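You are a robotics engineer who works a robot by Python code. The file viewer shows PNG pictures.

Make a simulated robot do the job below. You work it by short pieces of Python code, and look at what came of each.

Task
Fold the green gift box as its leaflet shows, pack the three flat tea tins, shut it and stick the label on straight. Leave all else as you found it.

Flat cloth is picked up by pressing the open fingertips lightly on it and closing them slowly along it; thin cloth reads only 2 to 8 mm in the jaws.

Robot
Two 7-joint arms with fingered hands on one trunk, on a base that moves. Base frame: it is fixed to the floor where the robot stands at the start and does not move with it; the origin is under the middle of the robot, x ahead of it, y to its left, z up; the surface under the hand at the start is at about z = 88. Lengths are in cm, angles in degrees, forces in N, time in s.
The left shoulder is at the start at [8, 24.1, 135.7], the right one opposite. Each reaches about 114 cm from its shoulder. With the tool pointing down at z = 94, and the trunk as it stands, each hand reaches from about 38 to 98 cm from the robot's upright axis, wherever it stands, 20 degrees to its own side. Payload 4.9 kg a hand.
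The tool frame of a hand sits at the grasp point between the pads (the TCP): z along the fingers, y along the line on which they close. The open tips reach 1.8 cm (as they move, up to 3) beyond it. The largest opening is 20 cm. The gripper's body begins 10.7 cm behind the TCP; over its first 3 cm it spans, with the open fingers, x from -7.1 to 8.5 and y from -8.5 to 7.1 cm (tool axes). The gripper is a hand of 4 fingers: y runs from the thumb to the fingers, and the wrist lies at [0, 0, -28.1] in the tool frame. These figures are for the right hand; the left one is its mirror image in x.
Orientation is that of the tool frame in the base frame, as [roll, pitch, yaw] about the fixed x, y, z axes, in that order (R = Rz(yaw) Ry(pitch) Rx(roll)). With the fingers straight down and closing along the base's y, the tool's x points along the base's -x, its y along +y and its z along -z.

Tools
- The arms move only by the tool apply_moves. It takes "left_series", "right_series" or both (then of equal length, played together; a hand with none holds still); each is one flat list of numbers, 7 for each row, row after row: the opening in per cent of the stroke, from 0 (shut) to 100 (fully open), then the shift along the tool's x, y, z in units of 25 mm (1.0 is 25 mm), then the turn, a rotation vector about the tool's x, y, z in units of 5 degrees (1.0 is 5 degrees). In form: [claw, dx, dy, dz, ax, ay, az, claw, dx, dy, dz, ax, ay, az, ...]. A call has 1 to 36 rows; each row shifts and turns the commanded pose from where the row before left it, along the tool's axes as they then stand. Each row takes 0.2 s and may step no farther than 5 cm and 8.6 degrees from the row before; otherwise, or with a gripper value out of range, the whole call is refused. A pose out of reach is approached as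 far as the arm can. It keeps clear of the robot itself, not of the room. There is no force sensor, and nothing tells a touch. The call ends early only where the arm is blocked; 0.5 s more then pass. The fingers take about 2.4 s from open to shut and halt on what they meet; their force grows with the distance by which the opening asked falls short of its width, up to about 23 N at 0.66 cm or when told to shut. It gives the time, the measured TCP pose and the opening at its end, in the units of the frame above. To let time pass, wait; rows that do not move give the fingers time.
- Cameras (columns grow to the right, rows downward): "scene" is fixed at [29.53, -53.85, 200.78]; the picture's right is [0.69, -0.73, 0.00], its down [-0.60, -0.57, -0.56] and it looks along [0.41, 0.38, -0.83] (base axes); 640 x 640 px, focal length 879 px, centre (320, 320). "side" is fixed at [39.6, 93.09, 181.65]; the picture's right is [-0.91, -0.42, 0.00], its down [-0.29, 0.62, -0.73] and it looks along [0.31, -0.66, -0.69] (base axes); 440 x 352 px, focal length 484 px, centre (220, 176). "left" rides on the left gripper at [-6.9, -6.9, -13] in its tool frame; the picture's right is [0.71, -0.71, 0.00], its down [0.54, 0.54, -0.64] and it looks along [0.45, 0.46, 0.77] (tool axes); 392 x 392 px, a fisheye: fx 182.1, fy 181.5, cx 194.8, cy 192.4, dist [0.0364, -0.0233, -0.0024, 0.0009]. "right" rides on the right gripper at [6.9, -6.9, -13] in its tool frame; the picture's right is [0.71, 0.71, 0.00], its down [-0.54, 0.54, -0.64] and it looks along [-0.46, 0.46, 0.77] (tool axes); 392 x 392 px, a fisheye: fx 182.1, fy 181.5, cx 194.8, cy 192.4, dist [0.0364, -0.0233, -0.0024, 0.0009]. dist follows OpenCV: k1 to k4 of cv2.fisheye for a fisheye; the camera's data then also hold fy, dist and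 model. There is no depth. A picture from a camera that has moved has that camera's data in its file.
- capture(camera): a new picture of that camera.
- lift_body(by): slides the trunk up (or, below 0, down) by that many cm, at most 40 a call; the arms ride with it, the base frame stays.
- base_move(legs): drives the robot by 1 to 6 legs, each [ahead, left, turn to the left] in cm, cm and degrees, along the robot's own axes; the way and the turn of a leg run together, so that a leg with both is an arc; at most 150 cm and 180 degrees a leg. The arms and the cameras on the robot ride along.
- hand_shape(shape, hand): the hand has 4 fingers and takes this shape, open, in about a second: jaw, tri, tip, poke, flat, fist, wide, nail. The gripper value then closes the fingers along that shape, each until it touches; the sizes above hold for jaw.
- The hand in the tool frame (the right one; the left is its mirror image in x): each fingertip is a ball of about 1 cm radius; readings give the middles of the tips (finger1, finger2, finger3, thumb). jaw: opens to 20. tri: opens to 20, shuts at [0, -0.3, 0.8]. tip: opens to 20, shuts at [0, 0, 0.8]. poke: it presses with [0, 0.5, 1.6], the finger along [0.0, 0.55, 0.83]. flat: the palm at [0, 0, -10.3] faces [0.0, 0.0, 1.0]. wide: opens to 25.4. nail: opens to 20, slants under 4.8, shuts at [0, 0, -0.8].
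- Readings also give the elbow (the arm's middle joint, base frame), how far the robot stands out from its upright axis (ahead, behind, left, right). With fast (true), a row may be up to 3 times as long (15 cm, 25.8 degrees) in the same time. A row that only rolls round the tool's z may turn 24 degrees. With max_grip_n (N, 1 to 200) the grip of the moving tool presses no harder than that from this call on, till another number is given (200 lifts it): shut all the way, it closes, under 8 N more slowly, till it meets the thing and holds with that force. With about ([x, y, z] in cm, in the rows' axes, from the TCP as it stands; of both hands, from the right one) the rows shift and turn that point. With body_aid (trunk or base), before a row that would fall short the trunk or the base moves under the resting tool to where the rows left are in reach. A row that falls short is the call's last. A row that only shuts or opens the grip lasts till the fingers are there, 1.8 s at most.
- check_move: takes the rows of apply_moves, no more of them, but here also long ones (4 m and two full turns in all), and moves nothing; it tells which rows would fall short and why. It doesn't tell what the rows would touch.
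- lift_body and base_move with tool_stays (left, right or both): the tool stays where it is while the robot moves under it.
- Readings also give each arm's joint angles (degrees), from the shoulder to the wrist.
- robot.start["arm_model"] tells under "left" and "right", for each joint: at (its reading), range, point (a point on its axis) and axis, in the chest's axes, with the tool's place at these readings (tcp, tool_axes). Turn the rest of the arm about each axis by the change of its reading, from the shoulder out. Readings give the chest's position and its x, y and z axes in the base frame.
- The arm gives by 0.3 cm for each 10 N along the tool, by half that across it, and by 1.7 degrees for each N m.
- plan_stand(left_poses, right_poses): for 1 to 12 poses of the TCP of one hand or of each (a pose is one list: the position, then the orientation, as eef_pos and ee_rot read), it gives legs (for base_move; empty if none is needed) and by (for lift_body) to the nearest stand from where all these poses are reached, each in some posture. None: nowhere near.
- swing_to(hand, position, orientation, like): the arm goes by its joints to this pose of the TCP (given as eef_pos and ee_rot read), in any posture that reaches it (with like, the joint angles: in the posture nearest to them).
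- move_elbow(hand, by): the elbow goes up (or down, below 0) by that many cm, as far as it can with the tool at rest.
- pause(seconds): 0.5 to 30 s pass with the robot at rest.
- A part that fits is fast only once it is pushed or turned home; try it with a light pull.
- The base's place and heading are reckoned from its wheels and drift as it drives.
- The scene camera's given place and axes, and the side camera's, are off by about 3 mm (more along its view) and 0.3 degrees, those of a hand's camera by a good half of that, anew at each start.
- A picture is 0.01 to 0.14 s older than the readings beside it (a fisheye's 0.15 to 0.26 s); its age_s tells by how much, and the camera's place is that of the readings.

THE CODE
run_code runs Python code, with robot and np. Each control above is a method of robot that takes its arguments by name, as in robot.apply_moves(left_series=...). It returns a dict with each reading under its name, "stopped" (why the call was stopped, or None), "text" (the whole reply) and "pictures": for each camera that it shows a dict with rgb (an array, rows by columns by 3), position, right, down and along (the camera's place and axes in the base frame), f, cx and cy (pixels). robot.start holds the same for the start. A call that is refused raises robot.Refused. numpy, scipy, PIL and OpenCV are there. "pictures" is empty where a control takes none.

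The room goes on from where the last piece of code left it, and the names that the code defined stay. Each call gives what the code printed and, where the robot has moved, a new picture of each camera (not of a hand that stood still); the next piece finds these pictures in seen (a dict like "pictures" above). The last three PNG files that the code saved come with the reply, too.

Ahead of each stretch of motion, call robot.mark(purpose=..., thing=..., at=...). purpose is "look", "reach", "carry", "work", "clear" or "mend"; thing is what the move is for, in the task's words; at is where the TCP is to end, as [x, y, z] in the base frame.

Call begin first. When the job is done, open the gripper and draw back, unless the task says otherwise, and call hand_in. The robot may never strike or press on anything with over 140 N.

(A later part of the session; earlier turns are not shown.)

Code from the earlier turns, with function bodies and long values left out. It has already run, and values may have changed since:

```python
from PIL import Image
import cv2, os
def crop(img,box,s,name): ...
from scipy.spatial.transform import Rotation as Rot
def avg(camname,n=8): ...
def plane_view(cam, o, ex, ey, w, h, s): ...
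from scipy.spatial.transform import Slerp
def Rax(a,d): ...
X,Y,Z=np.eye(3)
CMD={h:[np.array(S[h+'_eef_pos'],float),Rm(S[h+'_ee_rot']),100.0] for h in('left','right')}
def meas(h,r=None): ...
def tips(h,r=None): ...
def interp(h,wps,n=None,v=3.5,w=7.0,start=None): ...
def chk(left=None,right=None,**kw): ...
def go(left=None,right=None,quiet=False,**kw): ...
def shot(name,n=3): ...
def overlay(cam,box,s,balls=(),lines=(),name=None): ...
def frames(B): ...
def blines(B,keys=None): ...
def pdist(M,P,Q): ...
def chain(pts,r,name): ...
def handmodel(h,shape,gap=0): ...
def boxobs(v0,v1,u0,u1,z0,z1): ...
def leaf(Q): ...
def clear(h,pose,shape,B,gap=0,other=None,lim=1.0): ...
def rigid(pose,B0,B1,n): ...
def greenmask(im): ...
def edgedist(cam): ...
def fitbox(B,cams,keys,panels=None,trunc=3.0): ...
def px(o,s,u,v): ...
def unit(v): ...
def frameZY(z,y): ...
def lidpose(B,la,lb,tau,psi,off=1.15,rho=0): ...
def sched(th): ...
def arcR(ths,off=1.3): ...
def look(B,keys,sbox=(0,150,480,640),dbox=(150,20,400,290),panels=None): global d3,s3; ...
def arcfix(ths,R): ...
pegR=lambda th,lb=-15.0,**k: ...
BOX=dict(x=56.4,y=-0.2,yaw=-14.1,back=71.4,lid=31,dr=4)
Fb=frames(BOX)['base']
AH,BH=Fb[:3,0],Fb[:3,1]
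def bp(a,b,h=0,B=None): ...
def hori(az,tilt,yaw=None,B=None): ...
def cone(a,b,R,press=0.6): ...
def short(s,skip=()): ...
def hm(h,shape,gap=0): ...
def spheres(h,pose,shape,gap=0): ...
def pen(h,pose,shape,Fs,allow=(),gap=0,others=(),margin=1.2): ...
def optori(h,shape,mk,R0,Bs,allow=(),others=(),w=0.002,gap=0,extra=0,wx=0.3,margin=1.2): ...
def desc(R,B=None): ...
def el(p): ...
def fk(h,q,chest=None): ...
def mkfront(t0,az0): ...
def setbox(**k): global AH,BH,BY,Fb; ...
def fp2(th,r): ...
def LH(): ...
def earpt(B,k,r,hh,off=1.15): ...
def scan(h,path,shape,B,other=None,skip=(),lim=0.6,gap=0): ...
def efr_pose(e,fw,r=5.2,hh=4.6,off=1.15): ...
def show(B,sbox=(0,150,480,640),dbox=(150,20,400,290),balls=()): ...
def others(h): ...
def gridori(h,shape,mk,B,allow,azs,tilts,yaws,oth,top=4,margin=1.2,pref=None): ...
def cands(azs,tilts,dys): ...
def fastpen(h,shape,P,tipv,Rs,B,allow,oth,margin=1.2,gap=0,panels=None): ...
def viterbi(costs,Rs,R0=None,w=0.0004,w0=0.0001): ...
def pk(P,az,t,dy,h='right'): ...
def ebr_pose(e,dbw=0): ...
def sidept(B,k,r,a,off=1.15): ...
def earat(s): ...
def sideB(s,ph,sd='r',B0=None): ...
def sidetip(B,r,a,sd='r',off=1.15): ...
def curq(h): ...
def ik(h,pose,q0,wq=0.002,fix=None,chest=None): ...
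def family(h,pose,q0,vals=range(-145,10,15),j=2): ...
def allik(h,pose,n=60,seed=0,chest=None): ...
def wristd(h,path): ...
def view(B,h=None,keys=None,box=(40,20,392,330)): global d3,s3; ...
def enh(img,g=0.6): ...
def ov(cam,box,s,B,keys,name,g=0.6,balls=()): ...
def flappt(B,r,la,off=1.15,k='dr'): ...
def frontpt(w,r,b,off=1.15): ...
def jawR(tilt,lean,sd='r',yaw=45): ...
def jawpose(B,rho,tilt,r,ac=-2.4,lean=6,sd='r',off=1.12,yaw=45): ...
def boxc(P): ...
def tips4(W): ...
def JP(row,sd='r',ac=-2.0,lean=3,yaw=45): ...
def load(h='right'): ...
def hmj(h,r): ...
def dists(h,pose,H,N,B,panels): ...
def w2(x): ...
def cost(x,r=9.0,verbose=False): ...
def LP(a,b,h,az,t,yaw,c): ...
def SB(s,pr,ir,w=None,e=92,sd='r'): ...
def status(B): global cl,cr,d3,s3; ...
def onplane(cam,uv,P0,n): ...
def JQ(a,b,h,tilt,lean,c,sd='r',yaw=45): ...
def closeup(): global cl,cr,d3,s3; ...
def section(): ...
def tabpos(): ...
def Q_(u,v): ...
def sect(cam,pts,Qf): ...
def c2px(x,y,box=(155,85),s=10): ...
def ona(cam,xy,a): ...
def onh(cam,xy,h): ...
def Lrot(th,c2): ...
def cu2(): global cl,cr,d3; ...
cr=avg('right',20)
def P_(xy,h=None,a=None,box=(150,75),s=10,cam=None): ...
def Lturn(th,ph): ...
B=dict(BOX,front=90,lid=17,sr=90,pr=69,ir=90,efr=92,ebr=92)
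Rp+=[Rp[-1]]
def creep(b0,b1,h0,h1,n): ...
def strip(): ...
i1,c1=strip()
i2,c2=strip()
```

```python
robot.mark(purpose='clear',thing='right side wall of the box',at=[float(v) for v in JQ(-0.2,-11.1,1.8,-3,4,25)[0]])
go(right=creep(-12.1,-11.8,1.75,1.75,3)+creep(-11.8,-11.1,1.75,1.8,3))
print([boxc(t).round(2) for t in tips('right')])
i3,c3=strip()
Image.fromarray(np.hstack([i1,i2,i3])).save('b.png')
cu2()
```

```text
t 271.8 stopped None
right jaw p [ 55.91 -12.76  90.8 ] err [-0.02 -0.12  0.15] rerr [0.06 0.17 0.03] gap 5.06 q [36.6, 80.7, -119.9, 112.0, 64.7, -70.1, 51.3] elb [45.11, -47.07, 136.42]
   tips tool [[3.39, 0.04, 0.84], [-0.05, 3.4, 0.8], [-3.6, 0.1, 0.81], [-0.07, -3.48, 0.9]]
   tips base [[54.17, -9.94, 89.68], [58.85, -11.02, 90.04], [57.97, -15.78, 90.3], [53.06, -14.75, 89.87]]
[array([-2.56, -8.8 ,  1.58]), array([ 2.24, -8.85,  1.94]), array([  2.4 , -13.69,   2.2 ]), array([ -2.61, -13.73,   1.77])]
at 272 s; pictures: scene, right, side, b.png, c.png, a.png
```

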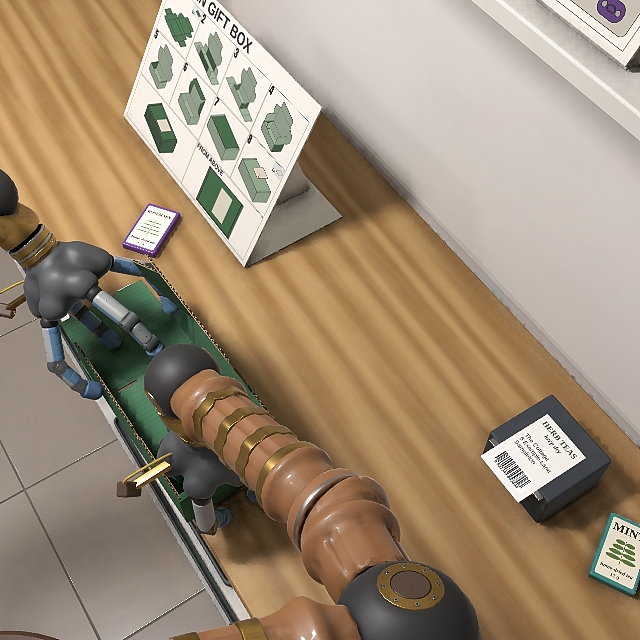

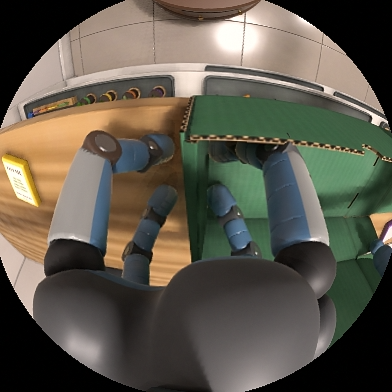

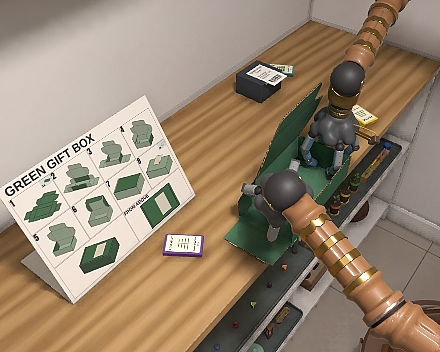

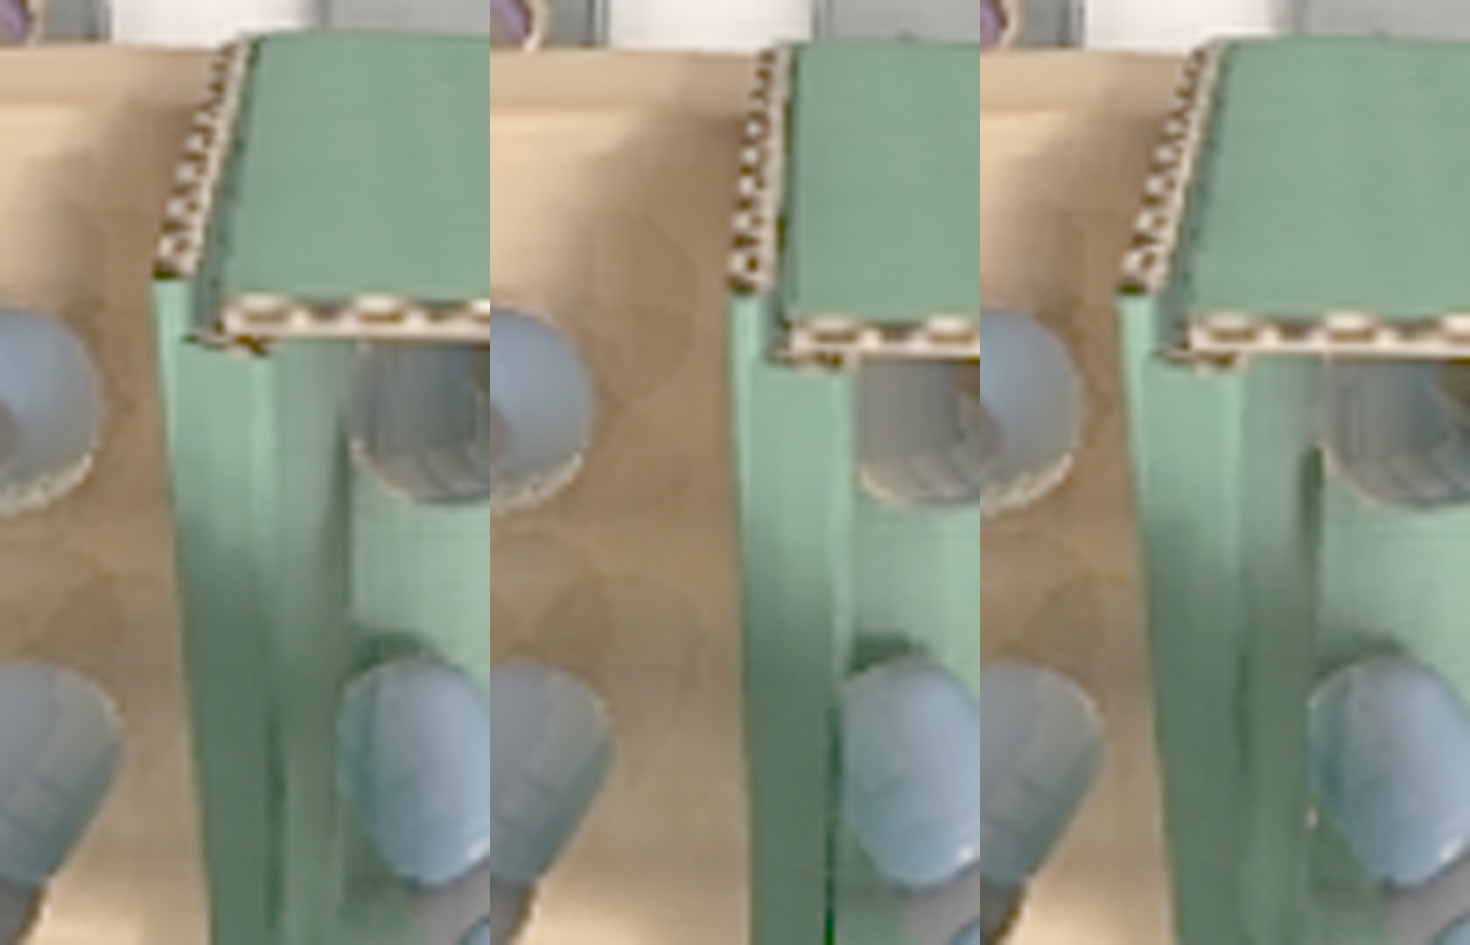

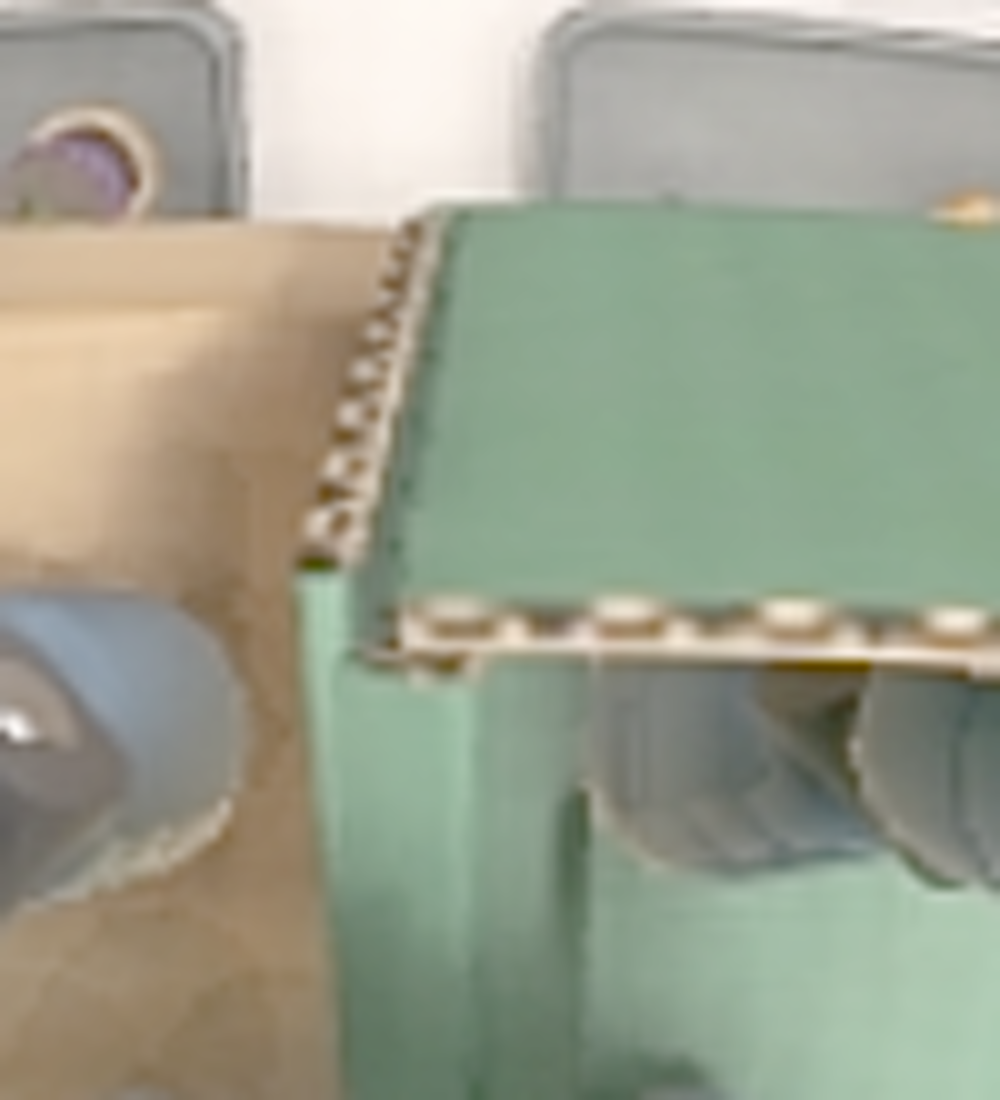

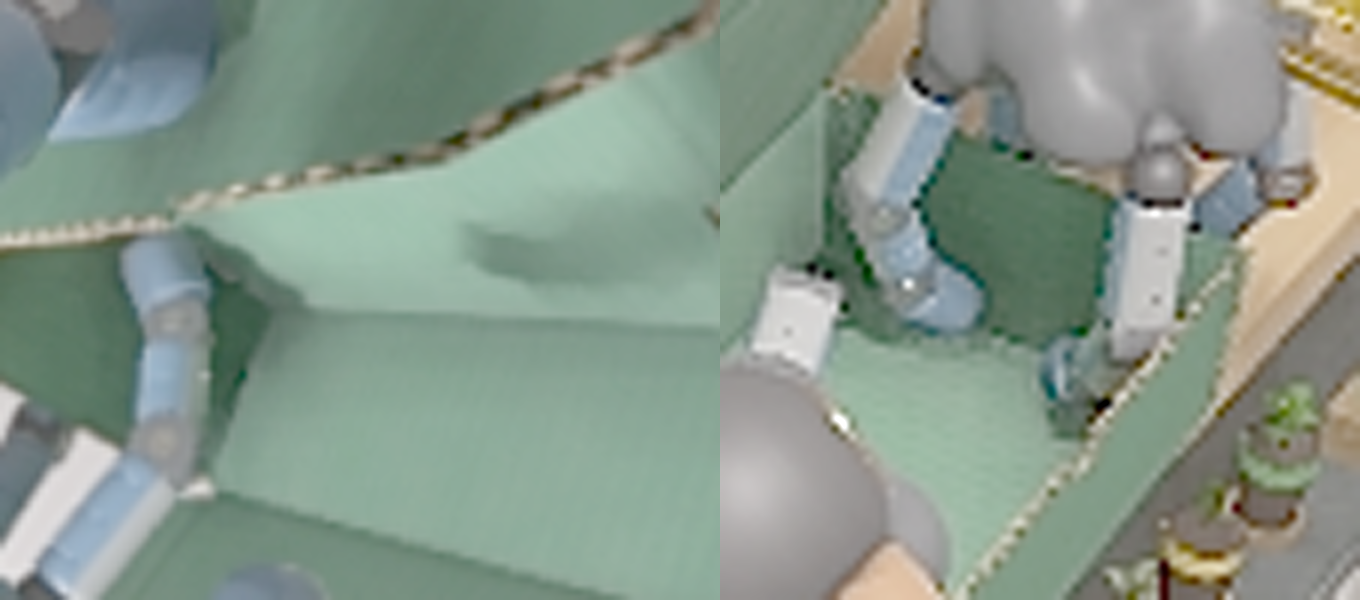

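```python
def Q_(cam,xy,h,x0): return P_((xy[0]-x0,xy[1]),h,box=(160,90),s=7,cam=cam)
for n,cam,x0,pts in[('1',c1,0,dict(ob=((235,42),.1),ot=((172,272),7.48),it=((272,350),7.55),pb=((350,600),.4),pb2=((340,900),.4),ft=((222,318),7.45))),('2',c2,490,dict(ob=((775,50),.1),ot=((747,290),7.48),it=((850,368),7.5),ft=((785,338),7.45))),('3',c3,980,dict(ob=((1210,45),.1),ot=((1135,290),7.48),it=((1240,368),7.5),pb=((1320,560),.4),pb2=((1310,820),.4),ft=((1190,335),7.45)))]:
    print(n,'cam',boxc(cam['position']).round(2),{k:Q_(cam,xy,h,x0).tolist() for k,(xy,h) in pts.items()})
d3=shot('side',10)
Image.fromarray(cv2.resize(d3['rgb'][95:305,0:200],None,fx=5.5,fy=5.5,interpolation=cv2.INTER_CUBIC)).save('a.png')
import os; print([f for f in os.listdir('.') if f.endswith('png')])
```

```text
1 cam [-10.79 -10.67  14.98] {'ob': [-7.2, -11.64, 0.0], 'ot': [-7.45, -11.58, 7.38], 'it': [-6.93, -10.94, 7.45], 'pb': [0.79, -10.04, 0.3], 'pb2': [7.86, -9.89, 0.3], 'ft': [-7.11, -11.27, 7.35]}
2 cam [-10.9  -11.2   14.91] {'ob': [-7.24, -11.59, 0.0], 'ot': [-7.47, -11.56, 7.38], 'it': [-6.94, -10.88, 7.4], 'ft': [-7.12, -11.31, 7.35]}
3 cam [-10.76 -10.5   14.92] {'ob': [-7.12, -11.5, 0.0], 'ot': [-7.3, -11.5, 7.38], 'it': [-6.75, -10.83, 7.4], 'pb': [0.09, -9.98, 0.3], 'pb2': [5.65, -9.89, 0.3], 'ft': [-6.96, -11.16, 7.35]}
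['start_scene.png', 'start_side.png', 'a.png', 'c.png', 'start_right.png', 'start_left.png', 'b.png']
at 272 s; pictures: a.png
```

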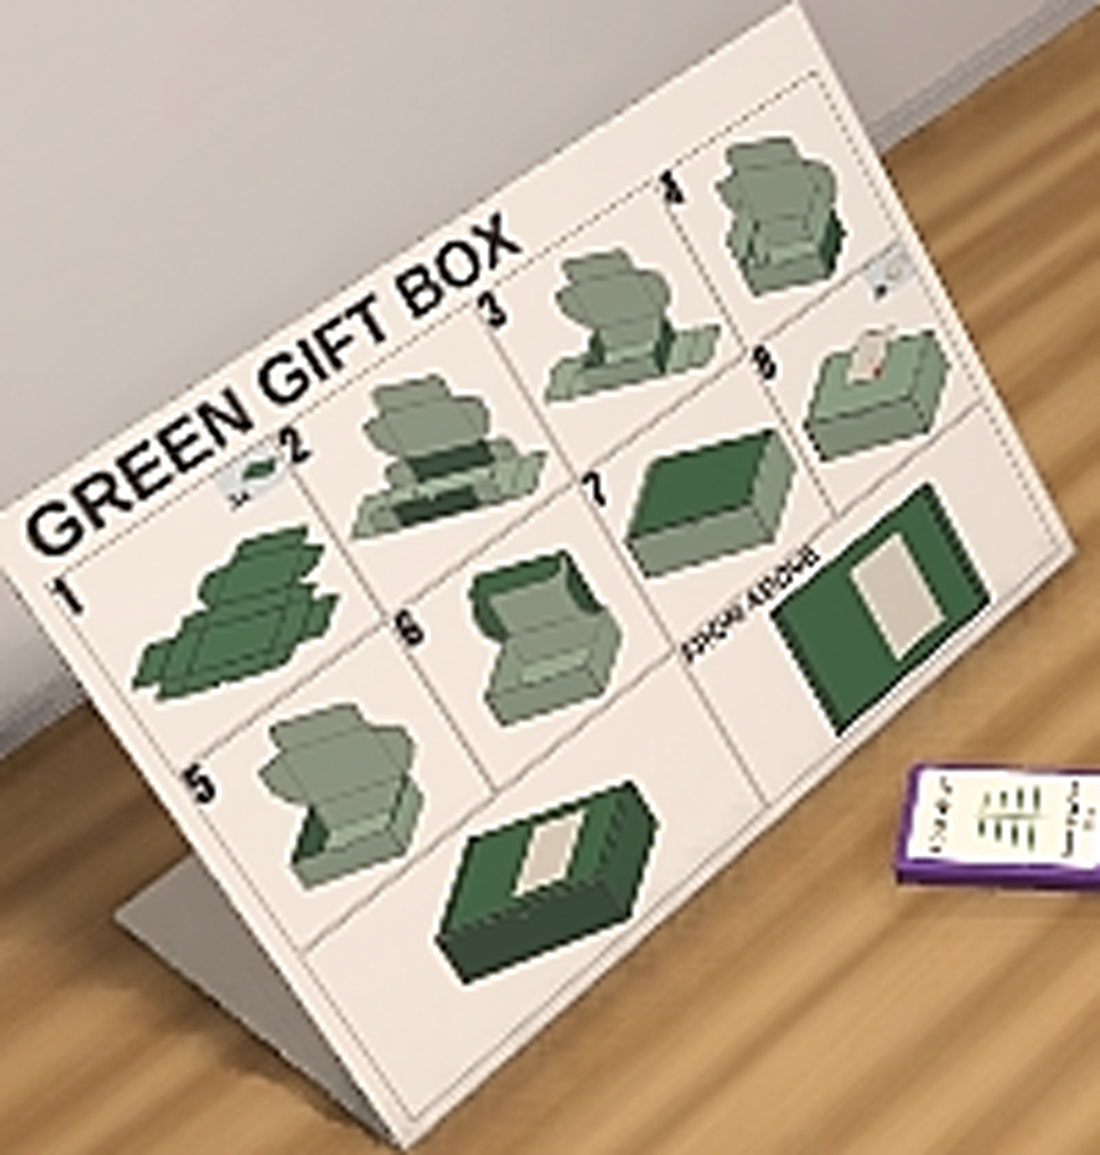

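```python
cl=avg('left',24); print(boxc(cl['position']).round(2))
def boxtop(cam,a0,a1,b0,b1,s,h=0.2,g=0.45):
    im=plane_view(dict(cam,rgb=enh(cam['rgb'],g)),bp(a1,b1,h),-BH,-AH,b1-b0,a1-a0,s).copy()
    for b in np.arange(np.ceil(b0),b1):
        c=int((b1-b)*s); cv2.line(im,(c,0),(c,10),(255,0,0),1); cv2.putText(im,f'{b:g}',(c-8,22),0,0.4,(255,0,0),1)
    for a in np.arange(np.ceil(a0),a1):
        r=int((a1-a)*s); cv2.line(im,(0,r),(10,r),(255,0,0),1); cv2.putText(im,f'{a:g}',(12,r+4),0,0.4,(255,0,0),1)
    return im
Image.fromarray(boxtop(cl,-9,9,8,29,55)).save('a.png')
s3=shot('scene',12)
Image.fromarray(boxtop(s3,-9,9,8,29,55,g=0.6)).save('b.png')
crop(enh(cl['rgb'],.45),(190,120,260,190),14,'c.png')
```

```text
[-12.57  24.1   11.53]
at 272 s; pictures: a.png, b.png, c.png
```

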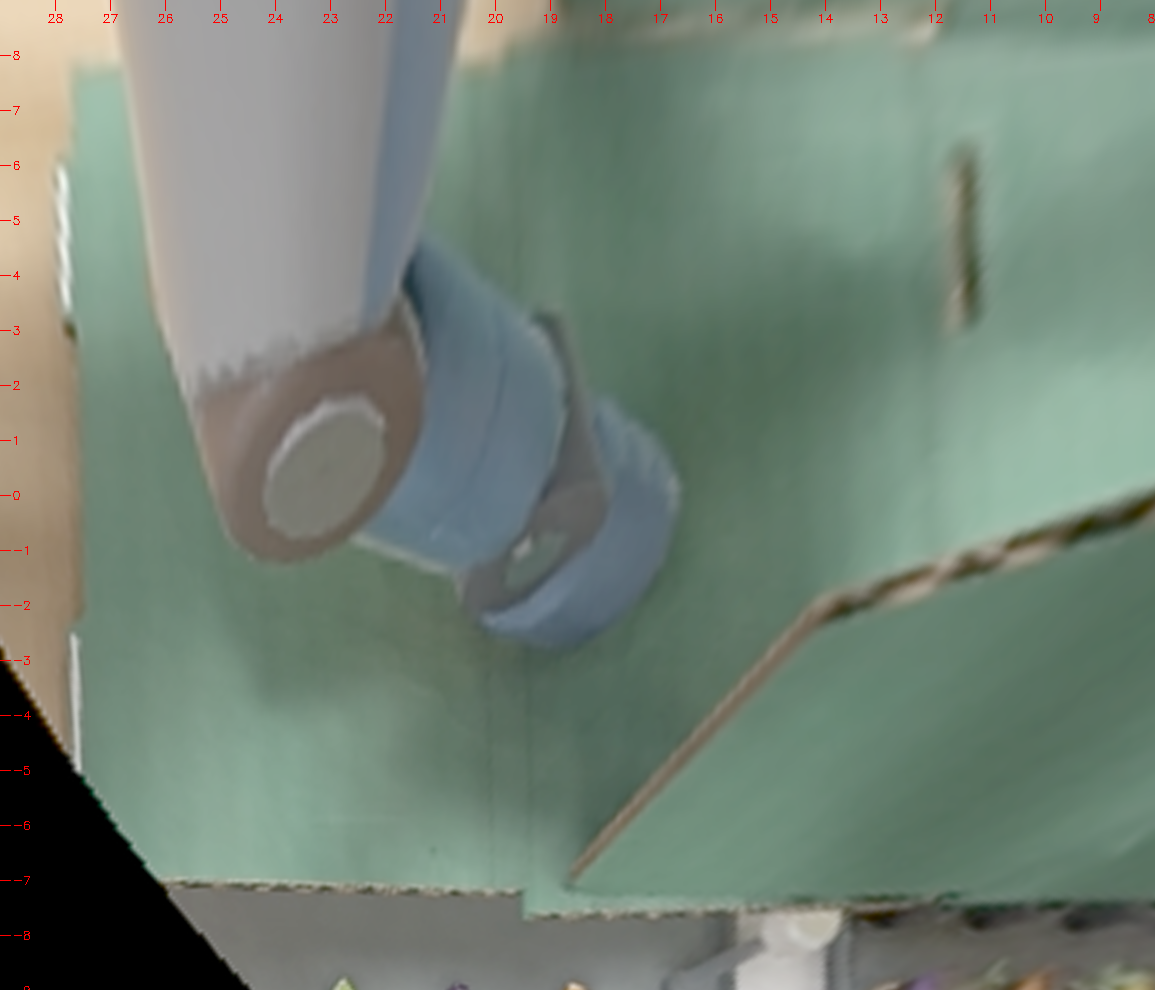

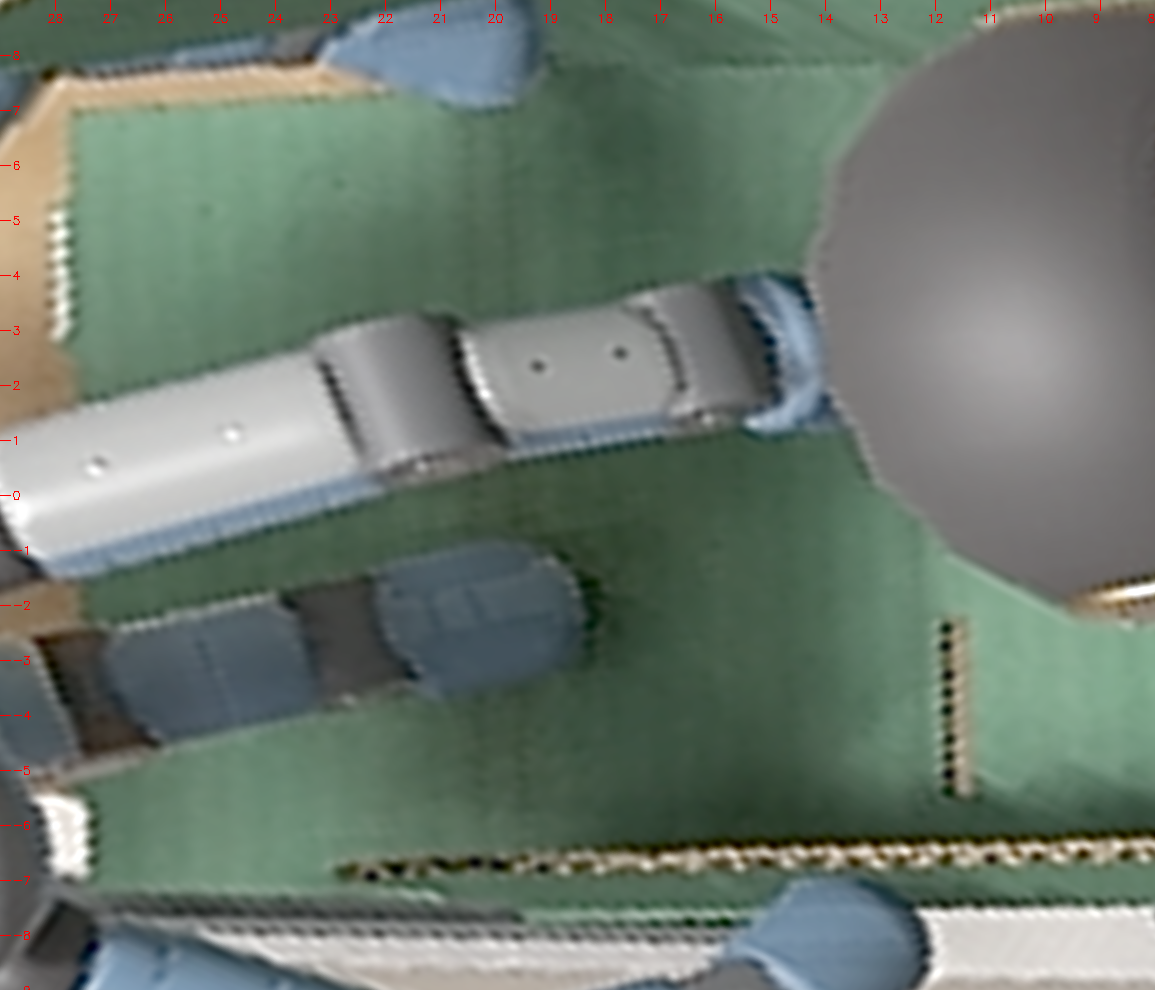

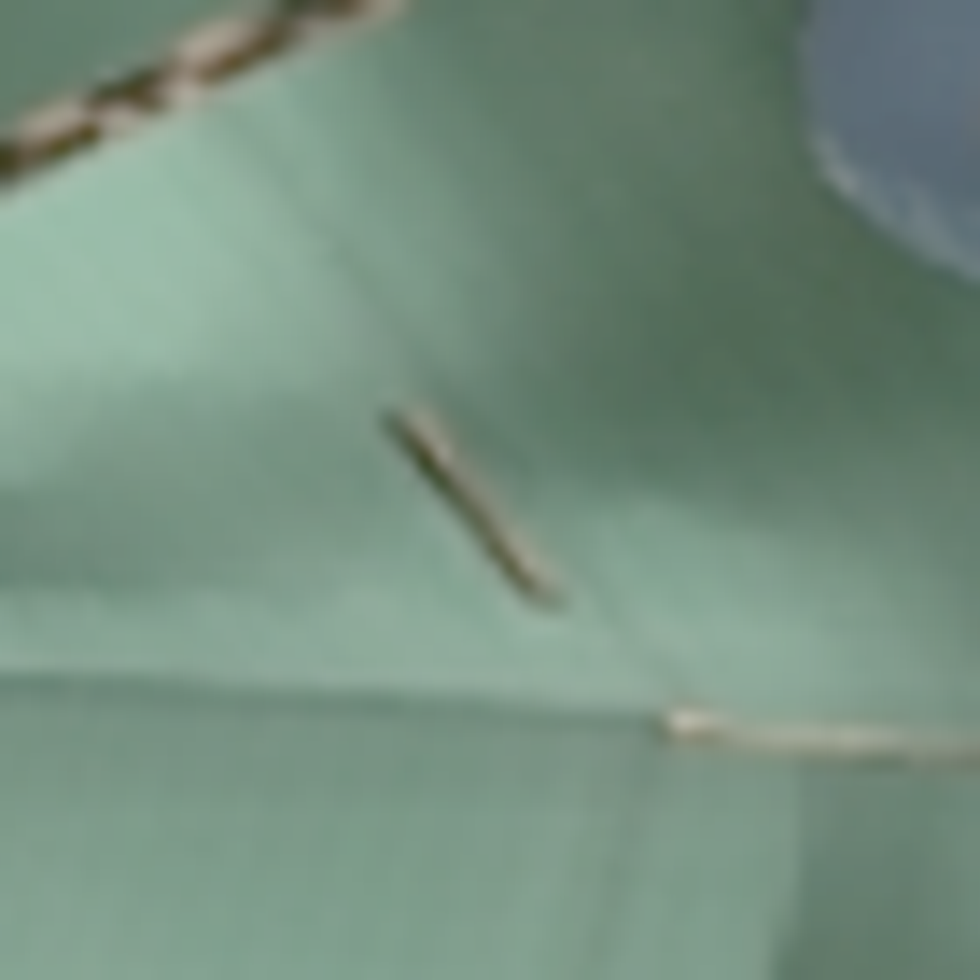

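```python
c_=bp(0.35,0.42); setbox(x=round(float(c_[0]),2),y=round(float(c_[1]),2),yaw=-11.1,front=91,back=87,lid=17)
print(BOX,[boxc(t).round(2) for t in tips('right')])
BL=dict(BOX,sr=90,pr=88,ir=92,efr=90,ebr=90); FL=frames(BL)
def twofinger(roll,tilt,lean,a_s,sd='r',i_s=None):
    R=jawR(tilt,lean,sd,roll); sg=1 if sd=='r' else -1
    U=np.array([[1,0,0],[0,1,0],[-1,0,0],[0,-1,0.]])@R.T; Ub=U@Fb[:3,:3]
    out=[]
    i=int(np.argmax(Ub[:,2]))
    for j in range(4):
        d=Ub[j]-Ub[i]
        if j==i or d[1]*sg<0.05 or d[2]>-0.1: continue
        r=1.3/(d[1]*sg)
        if not 2<r<7: continue
        p=bp(a_s,-sg*11.3,8.55)-U[i]*r-R@np.array([0,0,.85]); out.append(([p,R,(r-1)*10],i,j,8.55+d[2]*r))
    return out
names=['f1','f2','f3','th']; res=[]
for roll in range(-10,100,5):
  for tilt in range(-50,11,10):
    for lean in range(0,46,5):
      for a_s in(0,1.5,3,4.5):
        for W,i,j,hj in twofinger(roll,tilt,lean,a_s):
            if hj>5.8: continue
            c=pen('right',W,'jaw',[FL],[(names[i]+'_tip',k) for k in('pr','sr','ir','efr','ebr')]+[(names[j]+'_tip',k) for k in('ir','efr','ebr')]+[(names[j],'ir'),(names[j],'efr'),(names[j],'pr')],gap=round(W[2]*0.2),margin=0.5)
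            if c<0.3: res.append((round(hj,1),round(c,2),roll,tilt,lean,a_s,round(W[2]),names[i],names[j]))
res.sort(); print(len(res))
for t_ in range(-50,11,10): print([r for r in res if r[3]==t_][:4])
```

```text
{'x': 58.99, 'y': -1.56, 'yaw': -11.1, 'back': 87, 'lid': 17, 'dr': 4, 'front': 91, 'efr': 106, 'ebr': 110, 'sr': 91, 'pr': 25, 'ir': 67, 'dl': 17, 'efl': 3} [array([-3.11, -9.15,  1.58]), array([ 1.68, -9.32,  1.94]), array([  1.73, -14.16,   2.2 ]), array([ -3.28, -14.08,   1.77])]
65
[(np.float64(4.0), np.float64(0.14), 75, -50, 25, 4.5, 29, 'f3', 'f1'), (np.float64(5.2), np.float64(0.2), 25, -50, 20, 1.5, 32, 'f3', 'th'), (np.float64(5.6), np.float64(0.07), 25, -50, 15, 1.5, 32, 'f3', 'th'), (np.float64(5.6), np.float64(0.22), 20, -50, 20, 1.5, 24, 'f3', 'th')]
[(np.float64(4.9), np.float64(0.24), 75, -40, 25, 4.5, 23, 'f3', 'f1'), (np.float64(5.3), np.float64(0.19), 25, -40, 30, 1.5, 25, 'f3', 'th'), (np.float64(5.4), np.float64(0.08), 30, -40, 20, 1.5, 36, 'f3', 'th'), (np.float64(5.6), np.float64(0.0), 20, -40, 35, 1.5, 18, 'f3', 'th')]
[(np.float64(4.7), np.float64(0.06), 30, -30, 35, 3, 31, 'f3', 'th'), (np.float64(5.1), np.float64(0.0), 25, -30, 45, 3, 21, 'f3', 'th'), (np.float64(5.1), np.float64(0.06), 30, -30, 30, 3, 31, 'f3', 'th'), (np.float64(5.3), np.float64(0.0), 25, -30, 40, 3, 21, 'f3', 'th')]
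[(np.float64(4.8), np.float64(0.23), 35, -20, 25, 3, 46, 'f3', 'th'), (np.float64(5.2), np.float64(0.01), 30, -20, 35, 3, 28, 'f3', 'th'), (np.float64(5.4), np.float64(0.0), 35, -20, 20, 3, 46, 'f3', 'th'), (np.float64(5.6), np.float64(0.0), 30, -20, 30, 3, 28, 'f3', 'th')]
[(np.float64(4.9), np.float64(0.0), 30, -10, 45, 3, 26, 'f2', 'f1'), (np.float64(4.9), np.float64(0.0), 30, -10, 45, 4.5, 26, 'f2', 'f1'), (np.float64(5.2), np.float64(0.0), 30, -10, 40, 3, 26, 'f2', 'f1'), (np.float64(5.2), np.float64(0.0), 30, -10, 40, 4.5, 26, 'f2', 'f1')]
[(np.float64(3.8), np.float64(0.21), 35, 0, 40, 4.5, 43, 'f2', 'f1'), (np.float64(4.3), np.float64(0.0), 35, 0, 35, 4.5, 43, 'f2', 'f1'), (np.float64(4.9), np.float64(0.0), 35, 0, 30, 4.5, 43, 'f2', 'f1'), (np.float64(4.9), np.float64(0.15), 35, 0, 30, 3, 43, 'f2', 'f1')]
[(np.float64(4.4), np.float64(0.27), 35, 10, 35, 4.5, 44, 'f2', 'f1'), (np.float64(5.6), np.float64(0.28), 35, 10, 25, 3, 44, 'f2', 'f1'), (np.float64(5.6), np.float64(0.28), 35, 10, 25, 4.5, 44, 'f2', 'f1')]
at 272 s; pictures: none, as the robot has not moved
```

```python
def TF(psi,b2=-11.45,h2=8.55,a2=4.4,lean=34,roll=35,claw=43,sd='r'):
    sg=1 if sd=='r' else -1
    R=Rax(Z,sg*psi)@jawR(0,lean,sd,roll); r=1+claw/10
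    return [bp(a2,b2,h2)-R@np.array([0,r,.85]),R,claw]
def byf2(P,R,claw): return [bp(*P)-R@np.array([0,1+claw/10,.85]),R,claw]
for psi in(-12,-6,0,2): print(psi,[boxc(t).round(2).tolist() for t in tips4(TF(psi))])
R0=CMD['right'][1]; R1=TF(-11)[1]; sl=Slerp([0,1],Rot.from_matrix([R0,R1]))
wps=[byf2((2.6,-8.9,4.6),sl(0.2).as_matrix(),30),byf2((3.6,-9.2,7.6),sl(0.55).as_matrix(),37),byf2((4.2,-10.1,9.1),sl(0.85).as_matrix(),42),TF(-11,h2=9.15)]
Rp=interp('right',wps,v=2.2,w=6)
Bo=dict(BL,pr=82,ir=80)
scan('right',Rp,'jaw',Bo,other=('left',[*meas('left'),69],'jaw',13.8),skip=('table','/base'),lim=0.5,gap=None)
print(len(Rp)); r=chk(right=Rp+[TF(-11),TF(0),TF(3,h2=7.7)])
print(clear('right',TF(1,h2=8.5),'jaw',BL,gap=8.6,lim=1.0))
```

```text
-12 [[-1.32, -8.9, 4.32], [4.4, -11.45, 8.45], [1.81, -18.45, 7.72], [-3.91, -15.9, 3.59]]
-6 [[-1.55, -9.52, 4.32], [4.4, -11.45, 8.45], [2.56, -18.68, 7.72], [-3.39, -16.74, 3.59]]
0 [[-1.72, -10.15, 4.32], [4.4, -11.45, 8.45], [3.32, -18.83, 7.72], [-2.8, -17.53, 3.59]]
2 [[-1.76, -10.36, 4.32], [4.4, -11.45, 8.45], [3.58, -18.86, 7.72], [-2.58, -17.78, 3.59]]
0 [ 56.1 -12.6  91.6] body/lid:0.0 body/dr:-0.0 f1/ir:0.2 f1_tip/ir:-0.5 f2/ir:0.2 f2_tip/ir:-0.5
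1 [ 56.2 -12.7  93.2] body/lid:0.5 f1_tip/ir:0.3 f2_tip/ir:0.1
2 [ 56.3 -12.8  94.2] f2_tip/ir:0.5
7 [ 56.2 -14.9  95.4] f2_tip/pr:0.5 f1_tip/ir:0.1 f2_tip/ir:0.5
8
every row is in reach
right fingertips at the last pose, as now bent (base frame): [[55.8, -13.1, 92.4], [59.5, -14.5, 95.1], [58.3, -19.2, 94.7], [54.3, -17.7, 91.9]]
f1/front:0.5 f1/efr:-0.0 f1_tip/efr:0.1 f2_tip/ebr:0.2 f1/sr:0.3 f1_tip/sr:0.5 f2_tip/sr:0.0 f1/pr:0.0 f1_tip/pr:0.8 f2_tip/pr:-0.1 f1/ir:-0.4 f1_tip/ir:-0.3 f2_tip/ir:-0.1
at 272 s; pictures: scene, side
```

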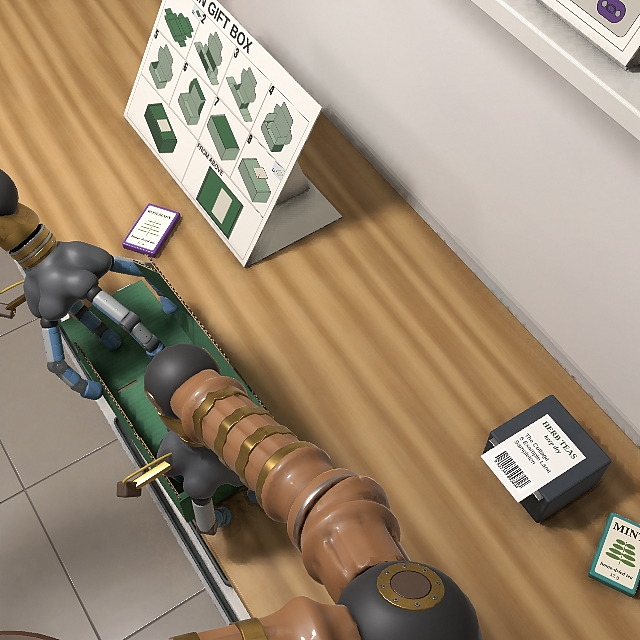

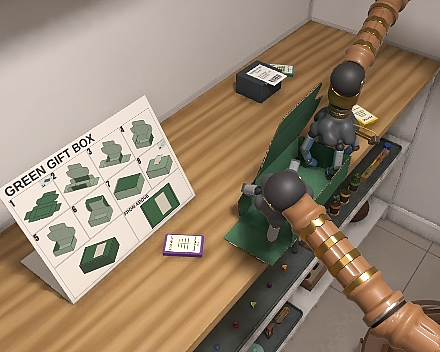

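```python
def TF(psi,b2=-11.45,h2=8.55,a2=4.4,lean=34,roll=35,claw=43,chi=12):
    R=jawR(0,lean,'r',roll); r=1+claw/10
    ax=unit(R@np.array([-1.,1,0])); R=Rax(Z,psi)@Rax(ax,-chi)@R
    return [bp(a2,b2,h2)-R@np.array([0,r,.85]),R,claw]
for chi in(0,8,12,18):
    W=TF(0,chi=chi); print(chi,desc(W[1]),[boxc(t).round(1).tolist() for t in tips4(W)],boxc(W[0]-28*W[1][:,2]).round(1)); print('  ',short(clear('right',W,'jaw',BL,gap=8.6,lim=1.0),('/e',)))
R1=TF(-11)[1]; sl=Slerp([0,1],Rot.from_matrix([R0,R1]))
wps=[byf2((2.4,-8.7,4.6),sl(0.2).as_matrix(),30),byf2((3.6,-9.0,7.6),sl(0.55).as_matrix(),37),byf2((4.2,-10.0,9.2),sl(0.85).as_matrix(),42),TF(-11,h2=9.15)]
Rp=interp('right',wps,v=1.8,w=5)
scan('right',Rp,'jaw',Bo,other=('left',[*meas('left'),69],'jaw',13.8),skip=('table','/base'),lim=0.5,gap=None)
print(len(Rp)); r=chk(right=Rp+[TF(-11),TF(0),TF(3,h2=7.7)])
```

```text
0 [ 0. 34. 35.] [[-1.7, -10.1, 4.3], [4.4, -11.4, 8.5], [3.3, -18.8, 7.7], [-2.8, -17.5, 3.6]] [-15.3 -14.5  29.9]
   f1/front:0.6 f1/sr:0.5 f1_tip/sr:0.6 f2_tip/sr:0.0 f1/pr:0.1 f1_tip/pr:0.8 f2_tip/pr:-0.1 f1/ir:-0.3 f1_tip/ir:-0.2 f2_tip/ir:-0.0
8 [-14.  33.  33.] [[-1.7, -10.1, 4.3], [4.4, -11.4, 8.5], [2.7, -18.8, 8.6], [-3.4, -17.5, 4.5]] [-14.9 -10.5  30.5]
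   f1/front:0.7 f1/sr:0.8 f1_tip/sr:0.6 f2_tip/sr:0.1 f1/pr:0.3 f1_tip/pr:0.9 f2_tip/pr:-0.1 f1/ir:0.0 f1_tip/ir:-0.2 f2_tip/ir:-0.0
12 [-22.  34.  31.] [[-1.7, -10.1, 4.3], [4.4, -11.4, 8.5], [2.5, -18.7, 9.0], [-3.6, -17.4, 4.9]] [-14.5  -8.5  30.7]
   f1/front:0.8 f1/sr:1.0 f1_tip/sr:0.6 f2_tip/sr:0.1 f1/pr:0.5 f1_tip/pr:1.0 f2_tip/pr:-0.1 f1/ir:0.2 f1_tip/ir:-0.2 f2_tip/ir:-0.0
18 [-32.  35.  30.] [[-1.7, -10.1, 4.3], [4.4, -11.4, 8.5], [2.1, -18.5, 9.7], [-4.0, -17.2, 5.6]] [-13.9  -5.5  30.6]
   f1/front:1.0 f1_tip/sr:0.6 f2_tip/sr:0.1 f1/pr:0.7 f2_tip/pr:-0.1 f1/ir:0.5 f1_tip/ir:-0.2 f2_tip/ir:-0.0
0 [ 56.  -12.5  91.4] body/lid:0.0 body/dr:0.0 th/sr:0.5 f1/ir:0.3 f1_tip/ir:-0.5 f2/ir:0.2 f2_tip/ir:-0.6
1 [ 56.  -12.4  92.8] body/lid:0.3 body/dr:0.5 th/sr:0.3 f1_tip/ir:0.3 f2_tip/ir:0.1
2 [ 56.1 -12.4  93.8] th/sr:0.3 th/pr:0.4 f2_tip/ir:0.5
3 [ 56.2 -12.4  94.7] th/sr:0.3 th/pr:0.3
4 [ 56.3 -12.5  95.3] th/sr:0.5 th/pr:0.5
9 [ 55.9 -14.5  96.1] f2_tip/pr:0.5 f1_tip/ir:0.1 f2_tip/ir:0.5
10
every row is in reach
right fingertips at the last pose, as now bent (base frame): [[55.6, -13.0, 92.7], [59.4, -14.4, 95.3], [57.6, -19.0, 95.8], [53.7, -17.5, 93.0]]
at 272 s; pictures: scene, side
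```

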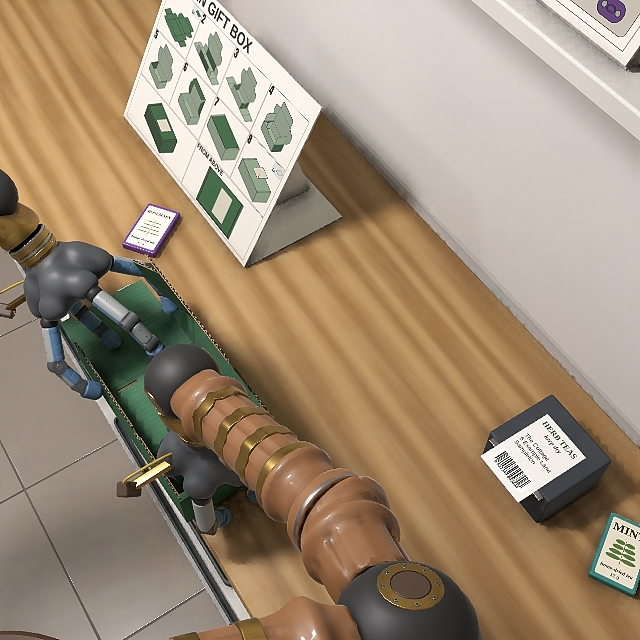

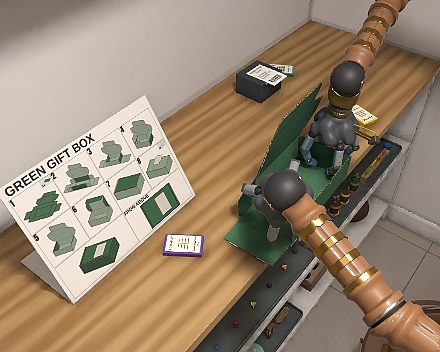

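```python
for i,cc in enumerate((31,35,38,40,42,43,43,43,43,43)): 
    P=Rp[i]; Rp[i]=[P[0]+P[1]@np.array([0,(P[2]-cc)/10,0])*0.6,P[1],cc]
scan('right',Rp,'jaw',Bo,other=('left',[*meas('left'),69],'jaw',13.8),skip=('table','/base'),lim=0.4,gap=None)
robot.mark(purpose='reach',thing='spine of the right side wall',at=[float(v) for v in Rp[-1][0]])
go(right=Rp)
print([boxc(t).round(2) for t in tips('right')],[boxc(t).round(2) for t in tips4(CMD['right'])])
def cu3():
    global cl,cr,d3
    cr=avg('right',10); cl=avg('left',6); d3=shot('side',8)
    ov(cr,(110,100,290,280),5.5,B,None,'c.png',0.42)
    a=ov(cl,(80,120,200,220),6,B,None,None,0.4); b=ov(d3,(285,115,365,190),8,B,None,None,0.4)
    Image.fromarray(np.hstack([a[:600],b[:600]])).save('a.png')
cu3()
```

```text
0 [ 55.7 -12.7  91.4] f1/front:0.3 body/lid:0.2 body/dr:0.2 f1_tip/ir:-0.4 f2/ir:0.3 f2_tip/ir:-0.4
1 [ 55.7 -12.5  92.8] f2_tip/ir:0.3
9 [ 55.9 -14.5  96.1] f1_tip/ir:0.1
t 274.3 stopped None
right jaw p [ 55.83 -14.41  96.25] err [-0.09  0.13  0.17] rerr [ 0.58 -0.2   0.42] gap 8.55 q [28.0, 80.9, -122.4, 122.1, 44.7, -96.7, 94.9] elb [48.46, -41.44, 136.54]
   tips tool [[5.45, 0.04, 0.88], [-0.01, 5.29, 0.82], [-5.21, 0.05, 0.83], [0.02, -5.33, 0.79]]
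   tips base [[55.85, -9.84, 93.16], [60.98, -13.48, 97.37], [56.57, -19.38, 97.84], [51.3, -15.94, 93.77]]
[array([-1.49, -8.73,  5.06]), array([  4.25, -11.32,   9.27]), array([  1.06, -17.96,   9.74]), array([ -4.78, -15.59,   5.67])] [array([-1.36, -9.  ,  4.92]), array([  4.4 , -11.45,   9.05]), array([  1.13, -18.17,   9.63]), array([ -4.63, -15.72,   5.5 ])]
at 274 s; pictures: scene, right, side, c.png, a.png
```

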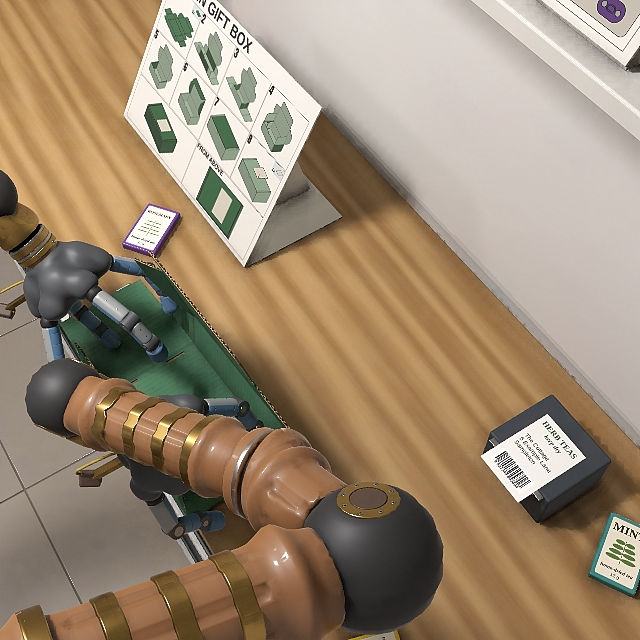

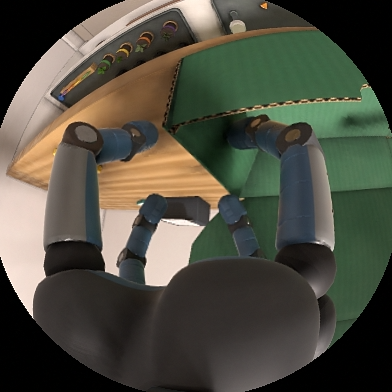

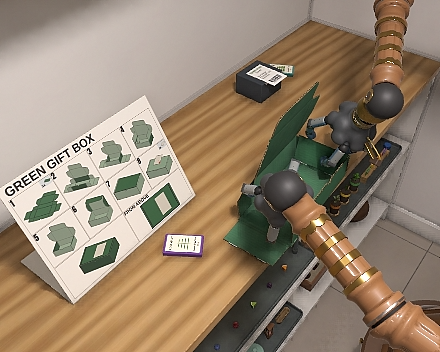

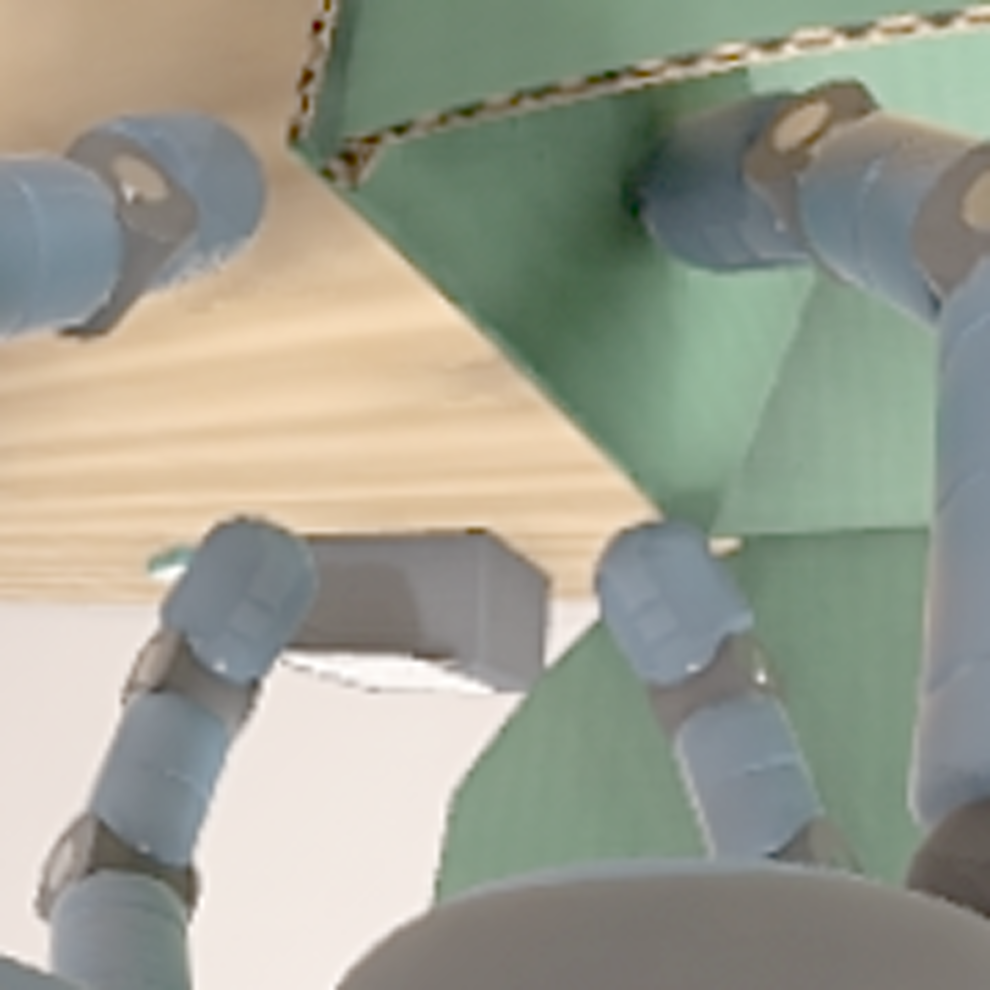

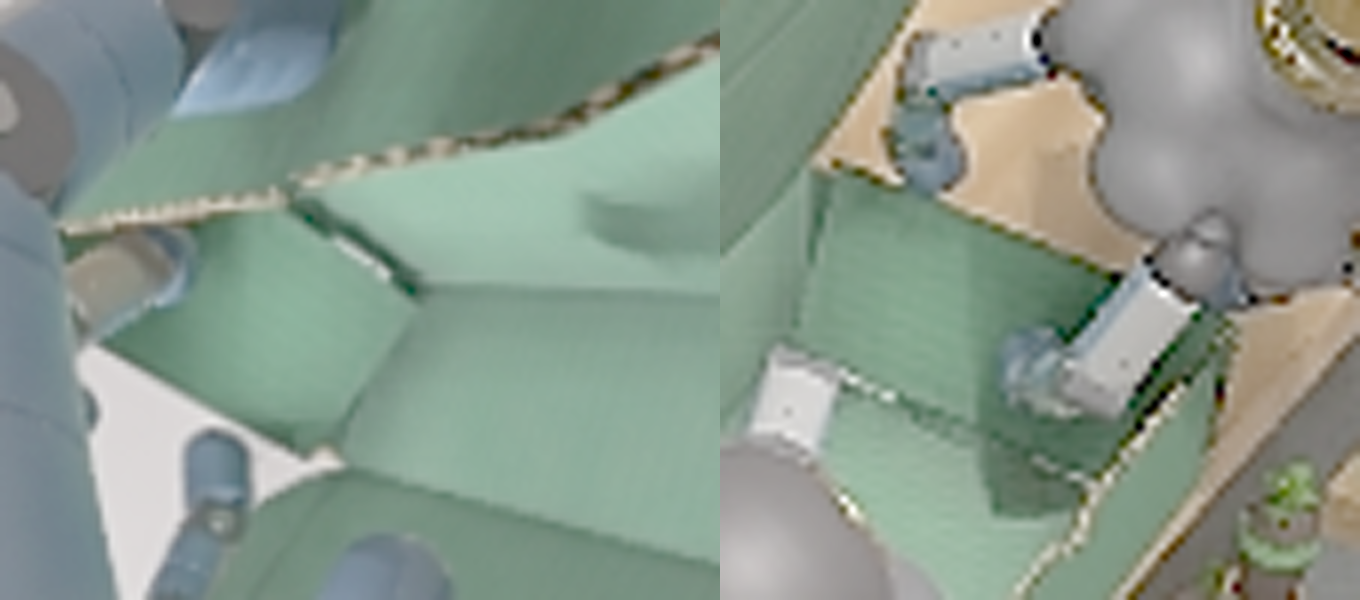

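```python
Bo=dict(BL,pr=82,ir=75,front=90)
L=blines(Bo,['sr','pr','ir','front','back'])+[[bp(4.3,-11.9,7.58),bp(4.3,-11.2,7.58)]]
overlay(dict(cr,rgb=enh(cr['rgb'],.42)),(150,105,270,230),8,balls=tips('right'),lines=L,name='c.png')
overlay(dict(d3,rgb=enh(d3['rgb'],.42)),(285,115,365,190),12,balls=tips('right'),lines=L,name='a.png');
```

```text
at 274 s; pictures: c.png, a.png
```

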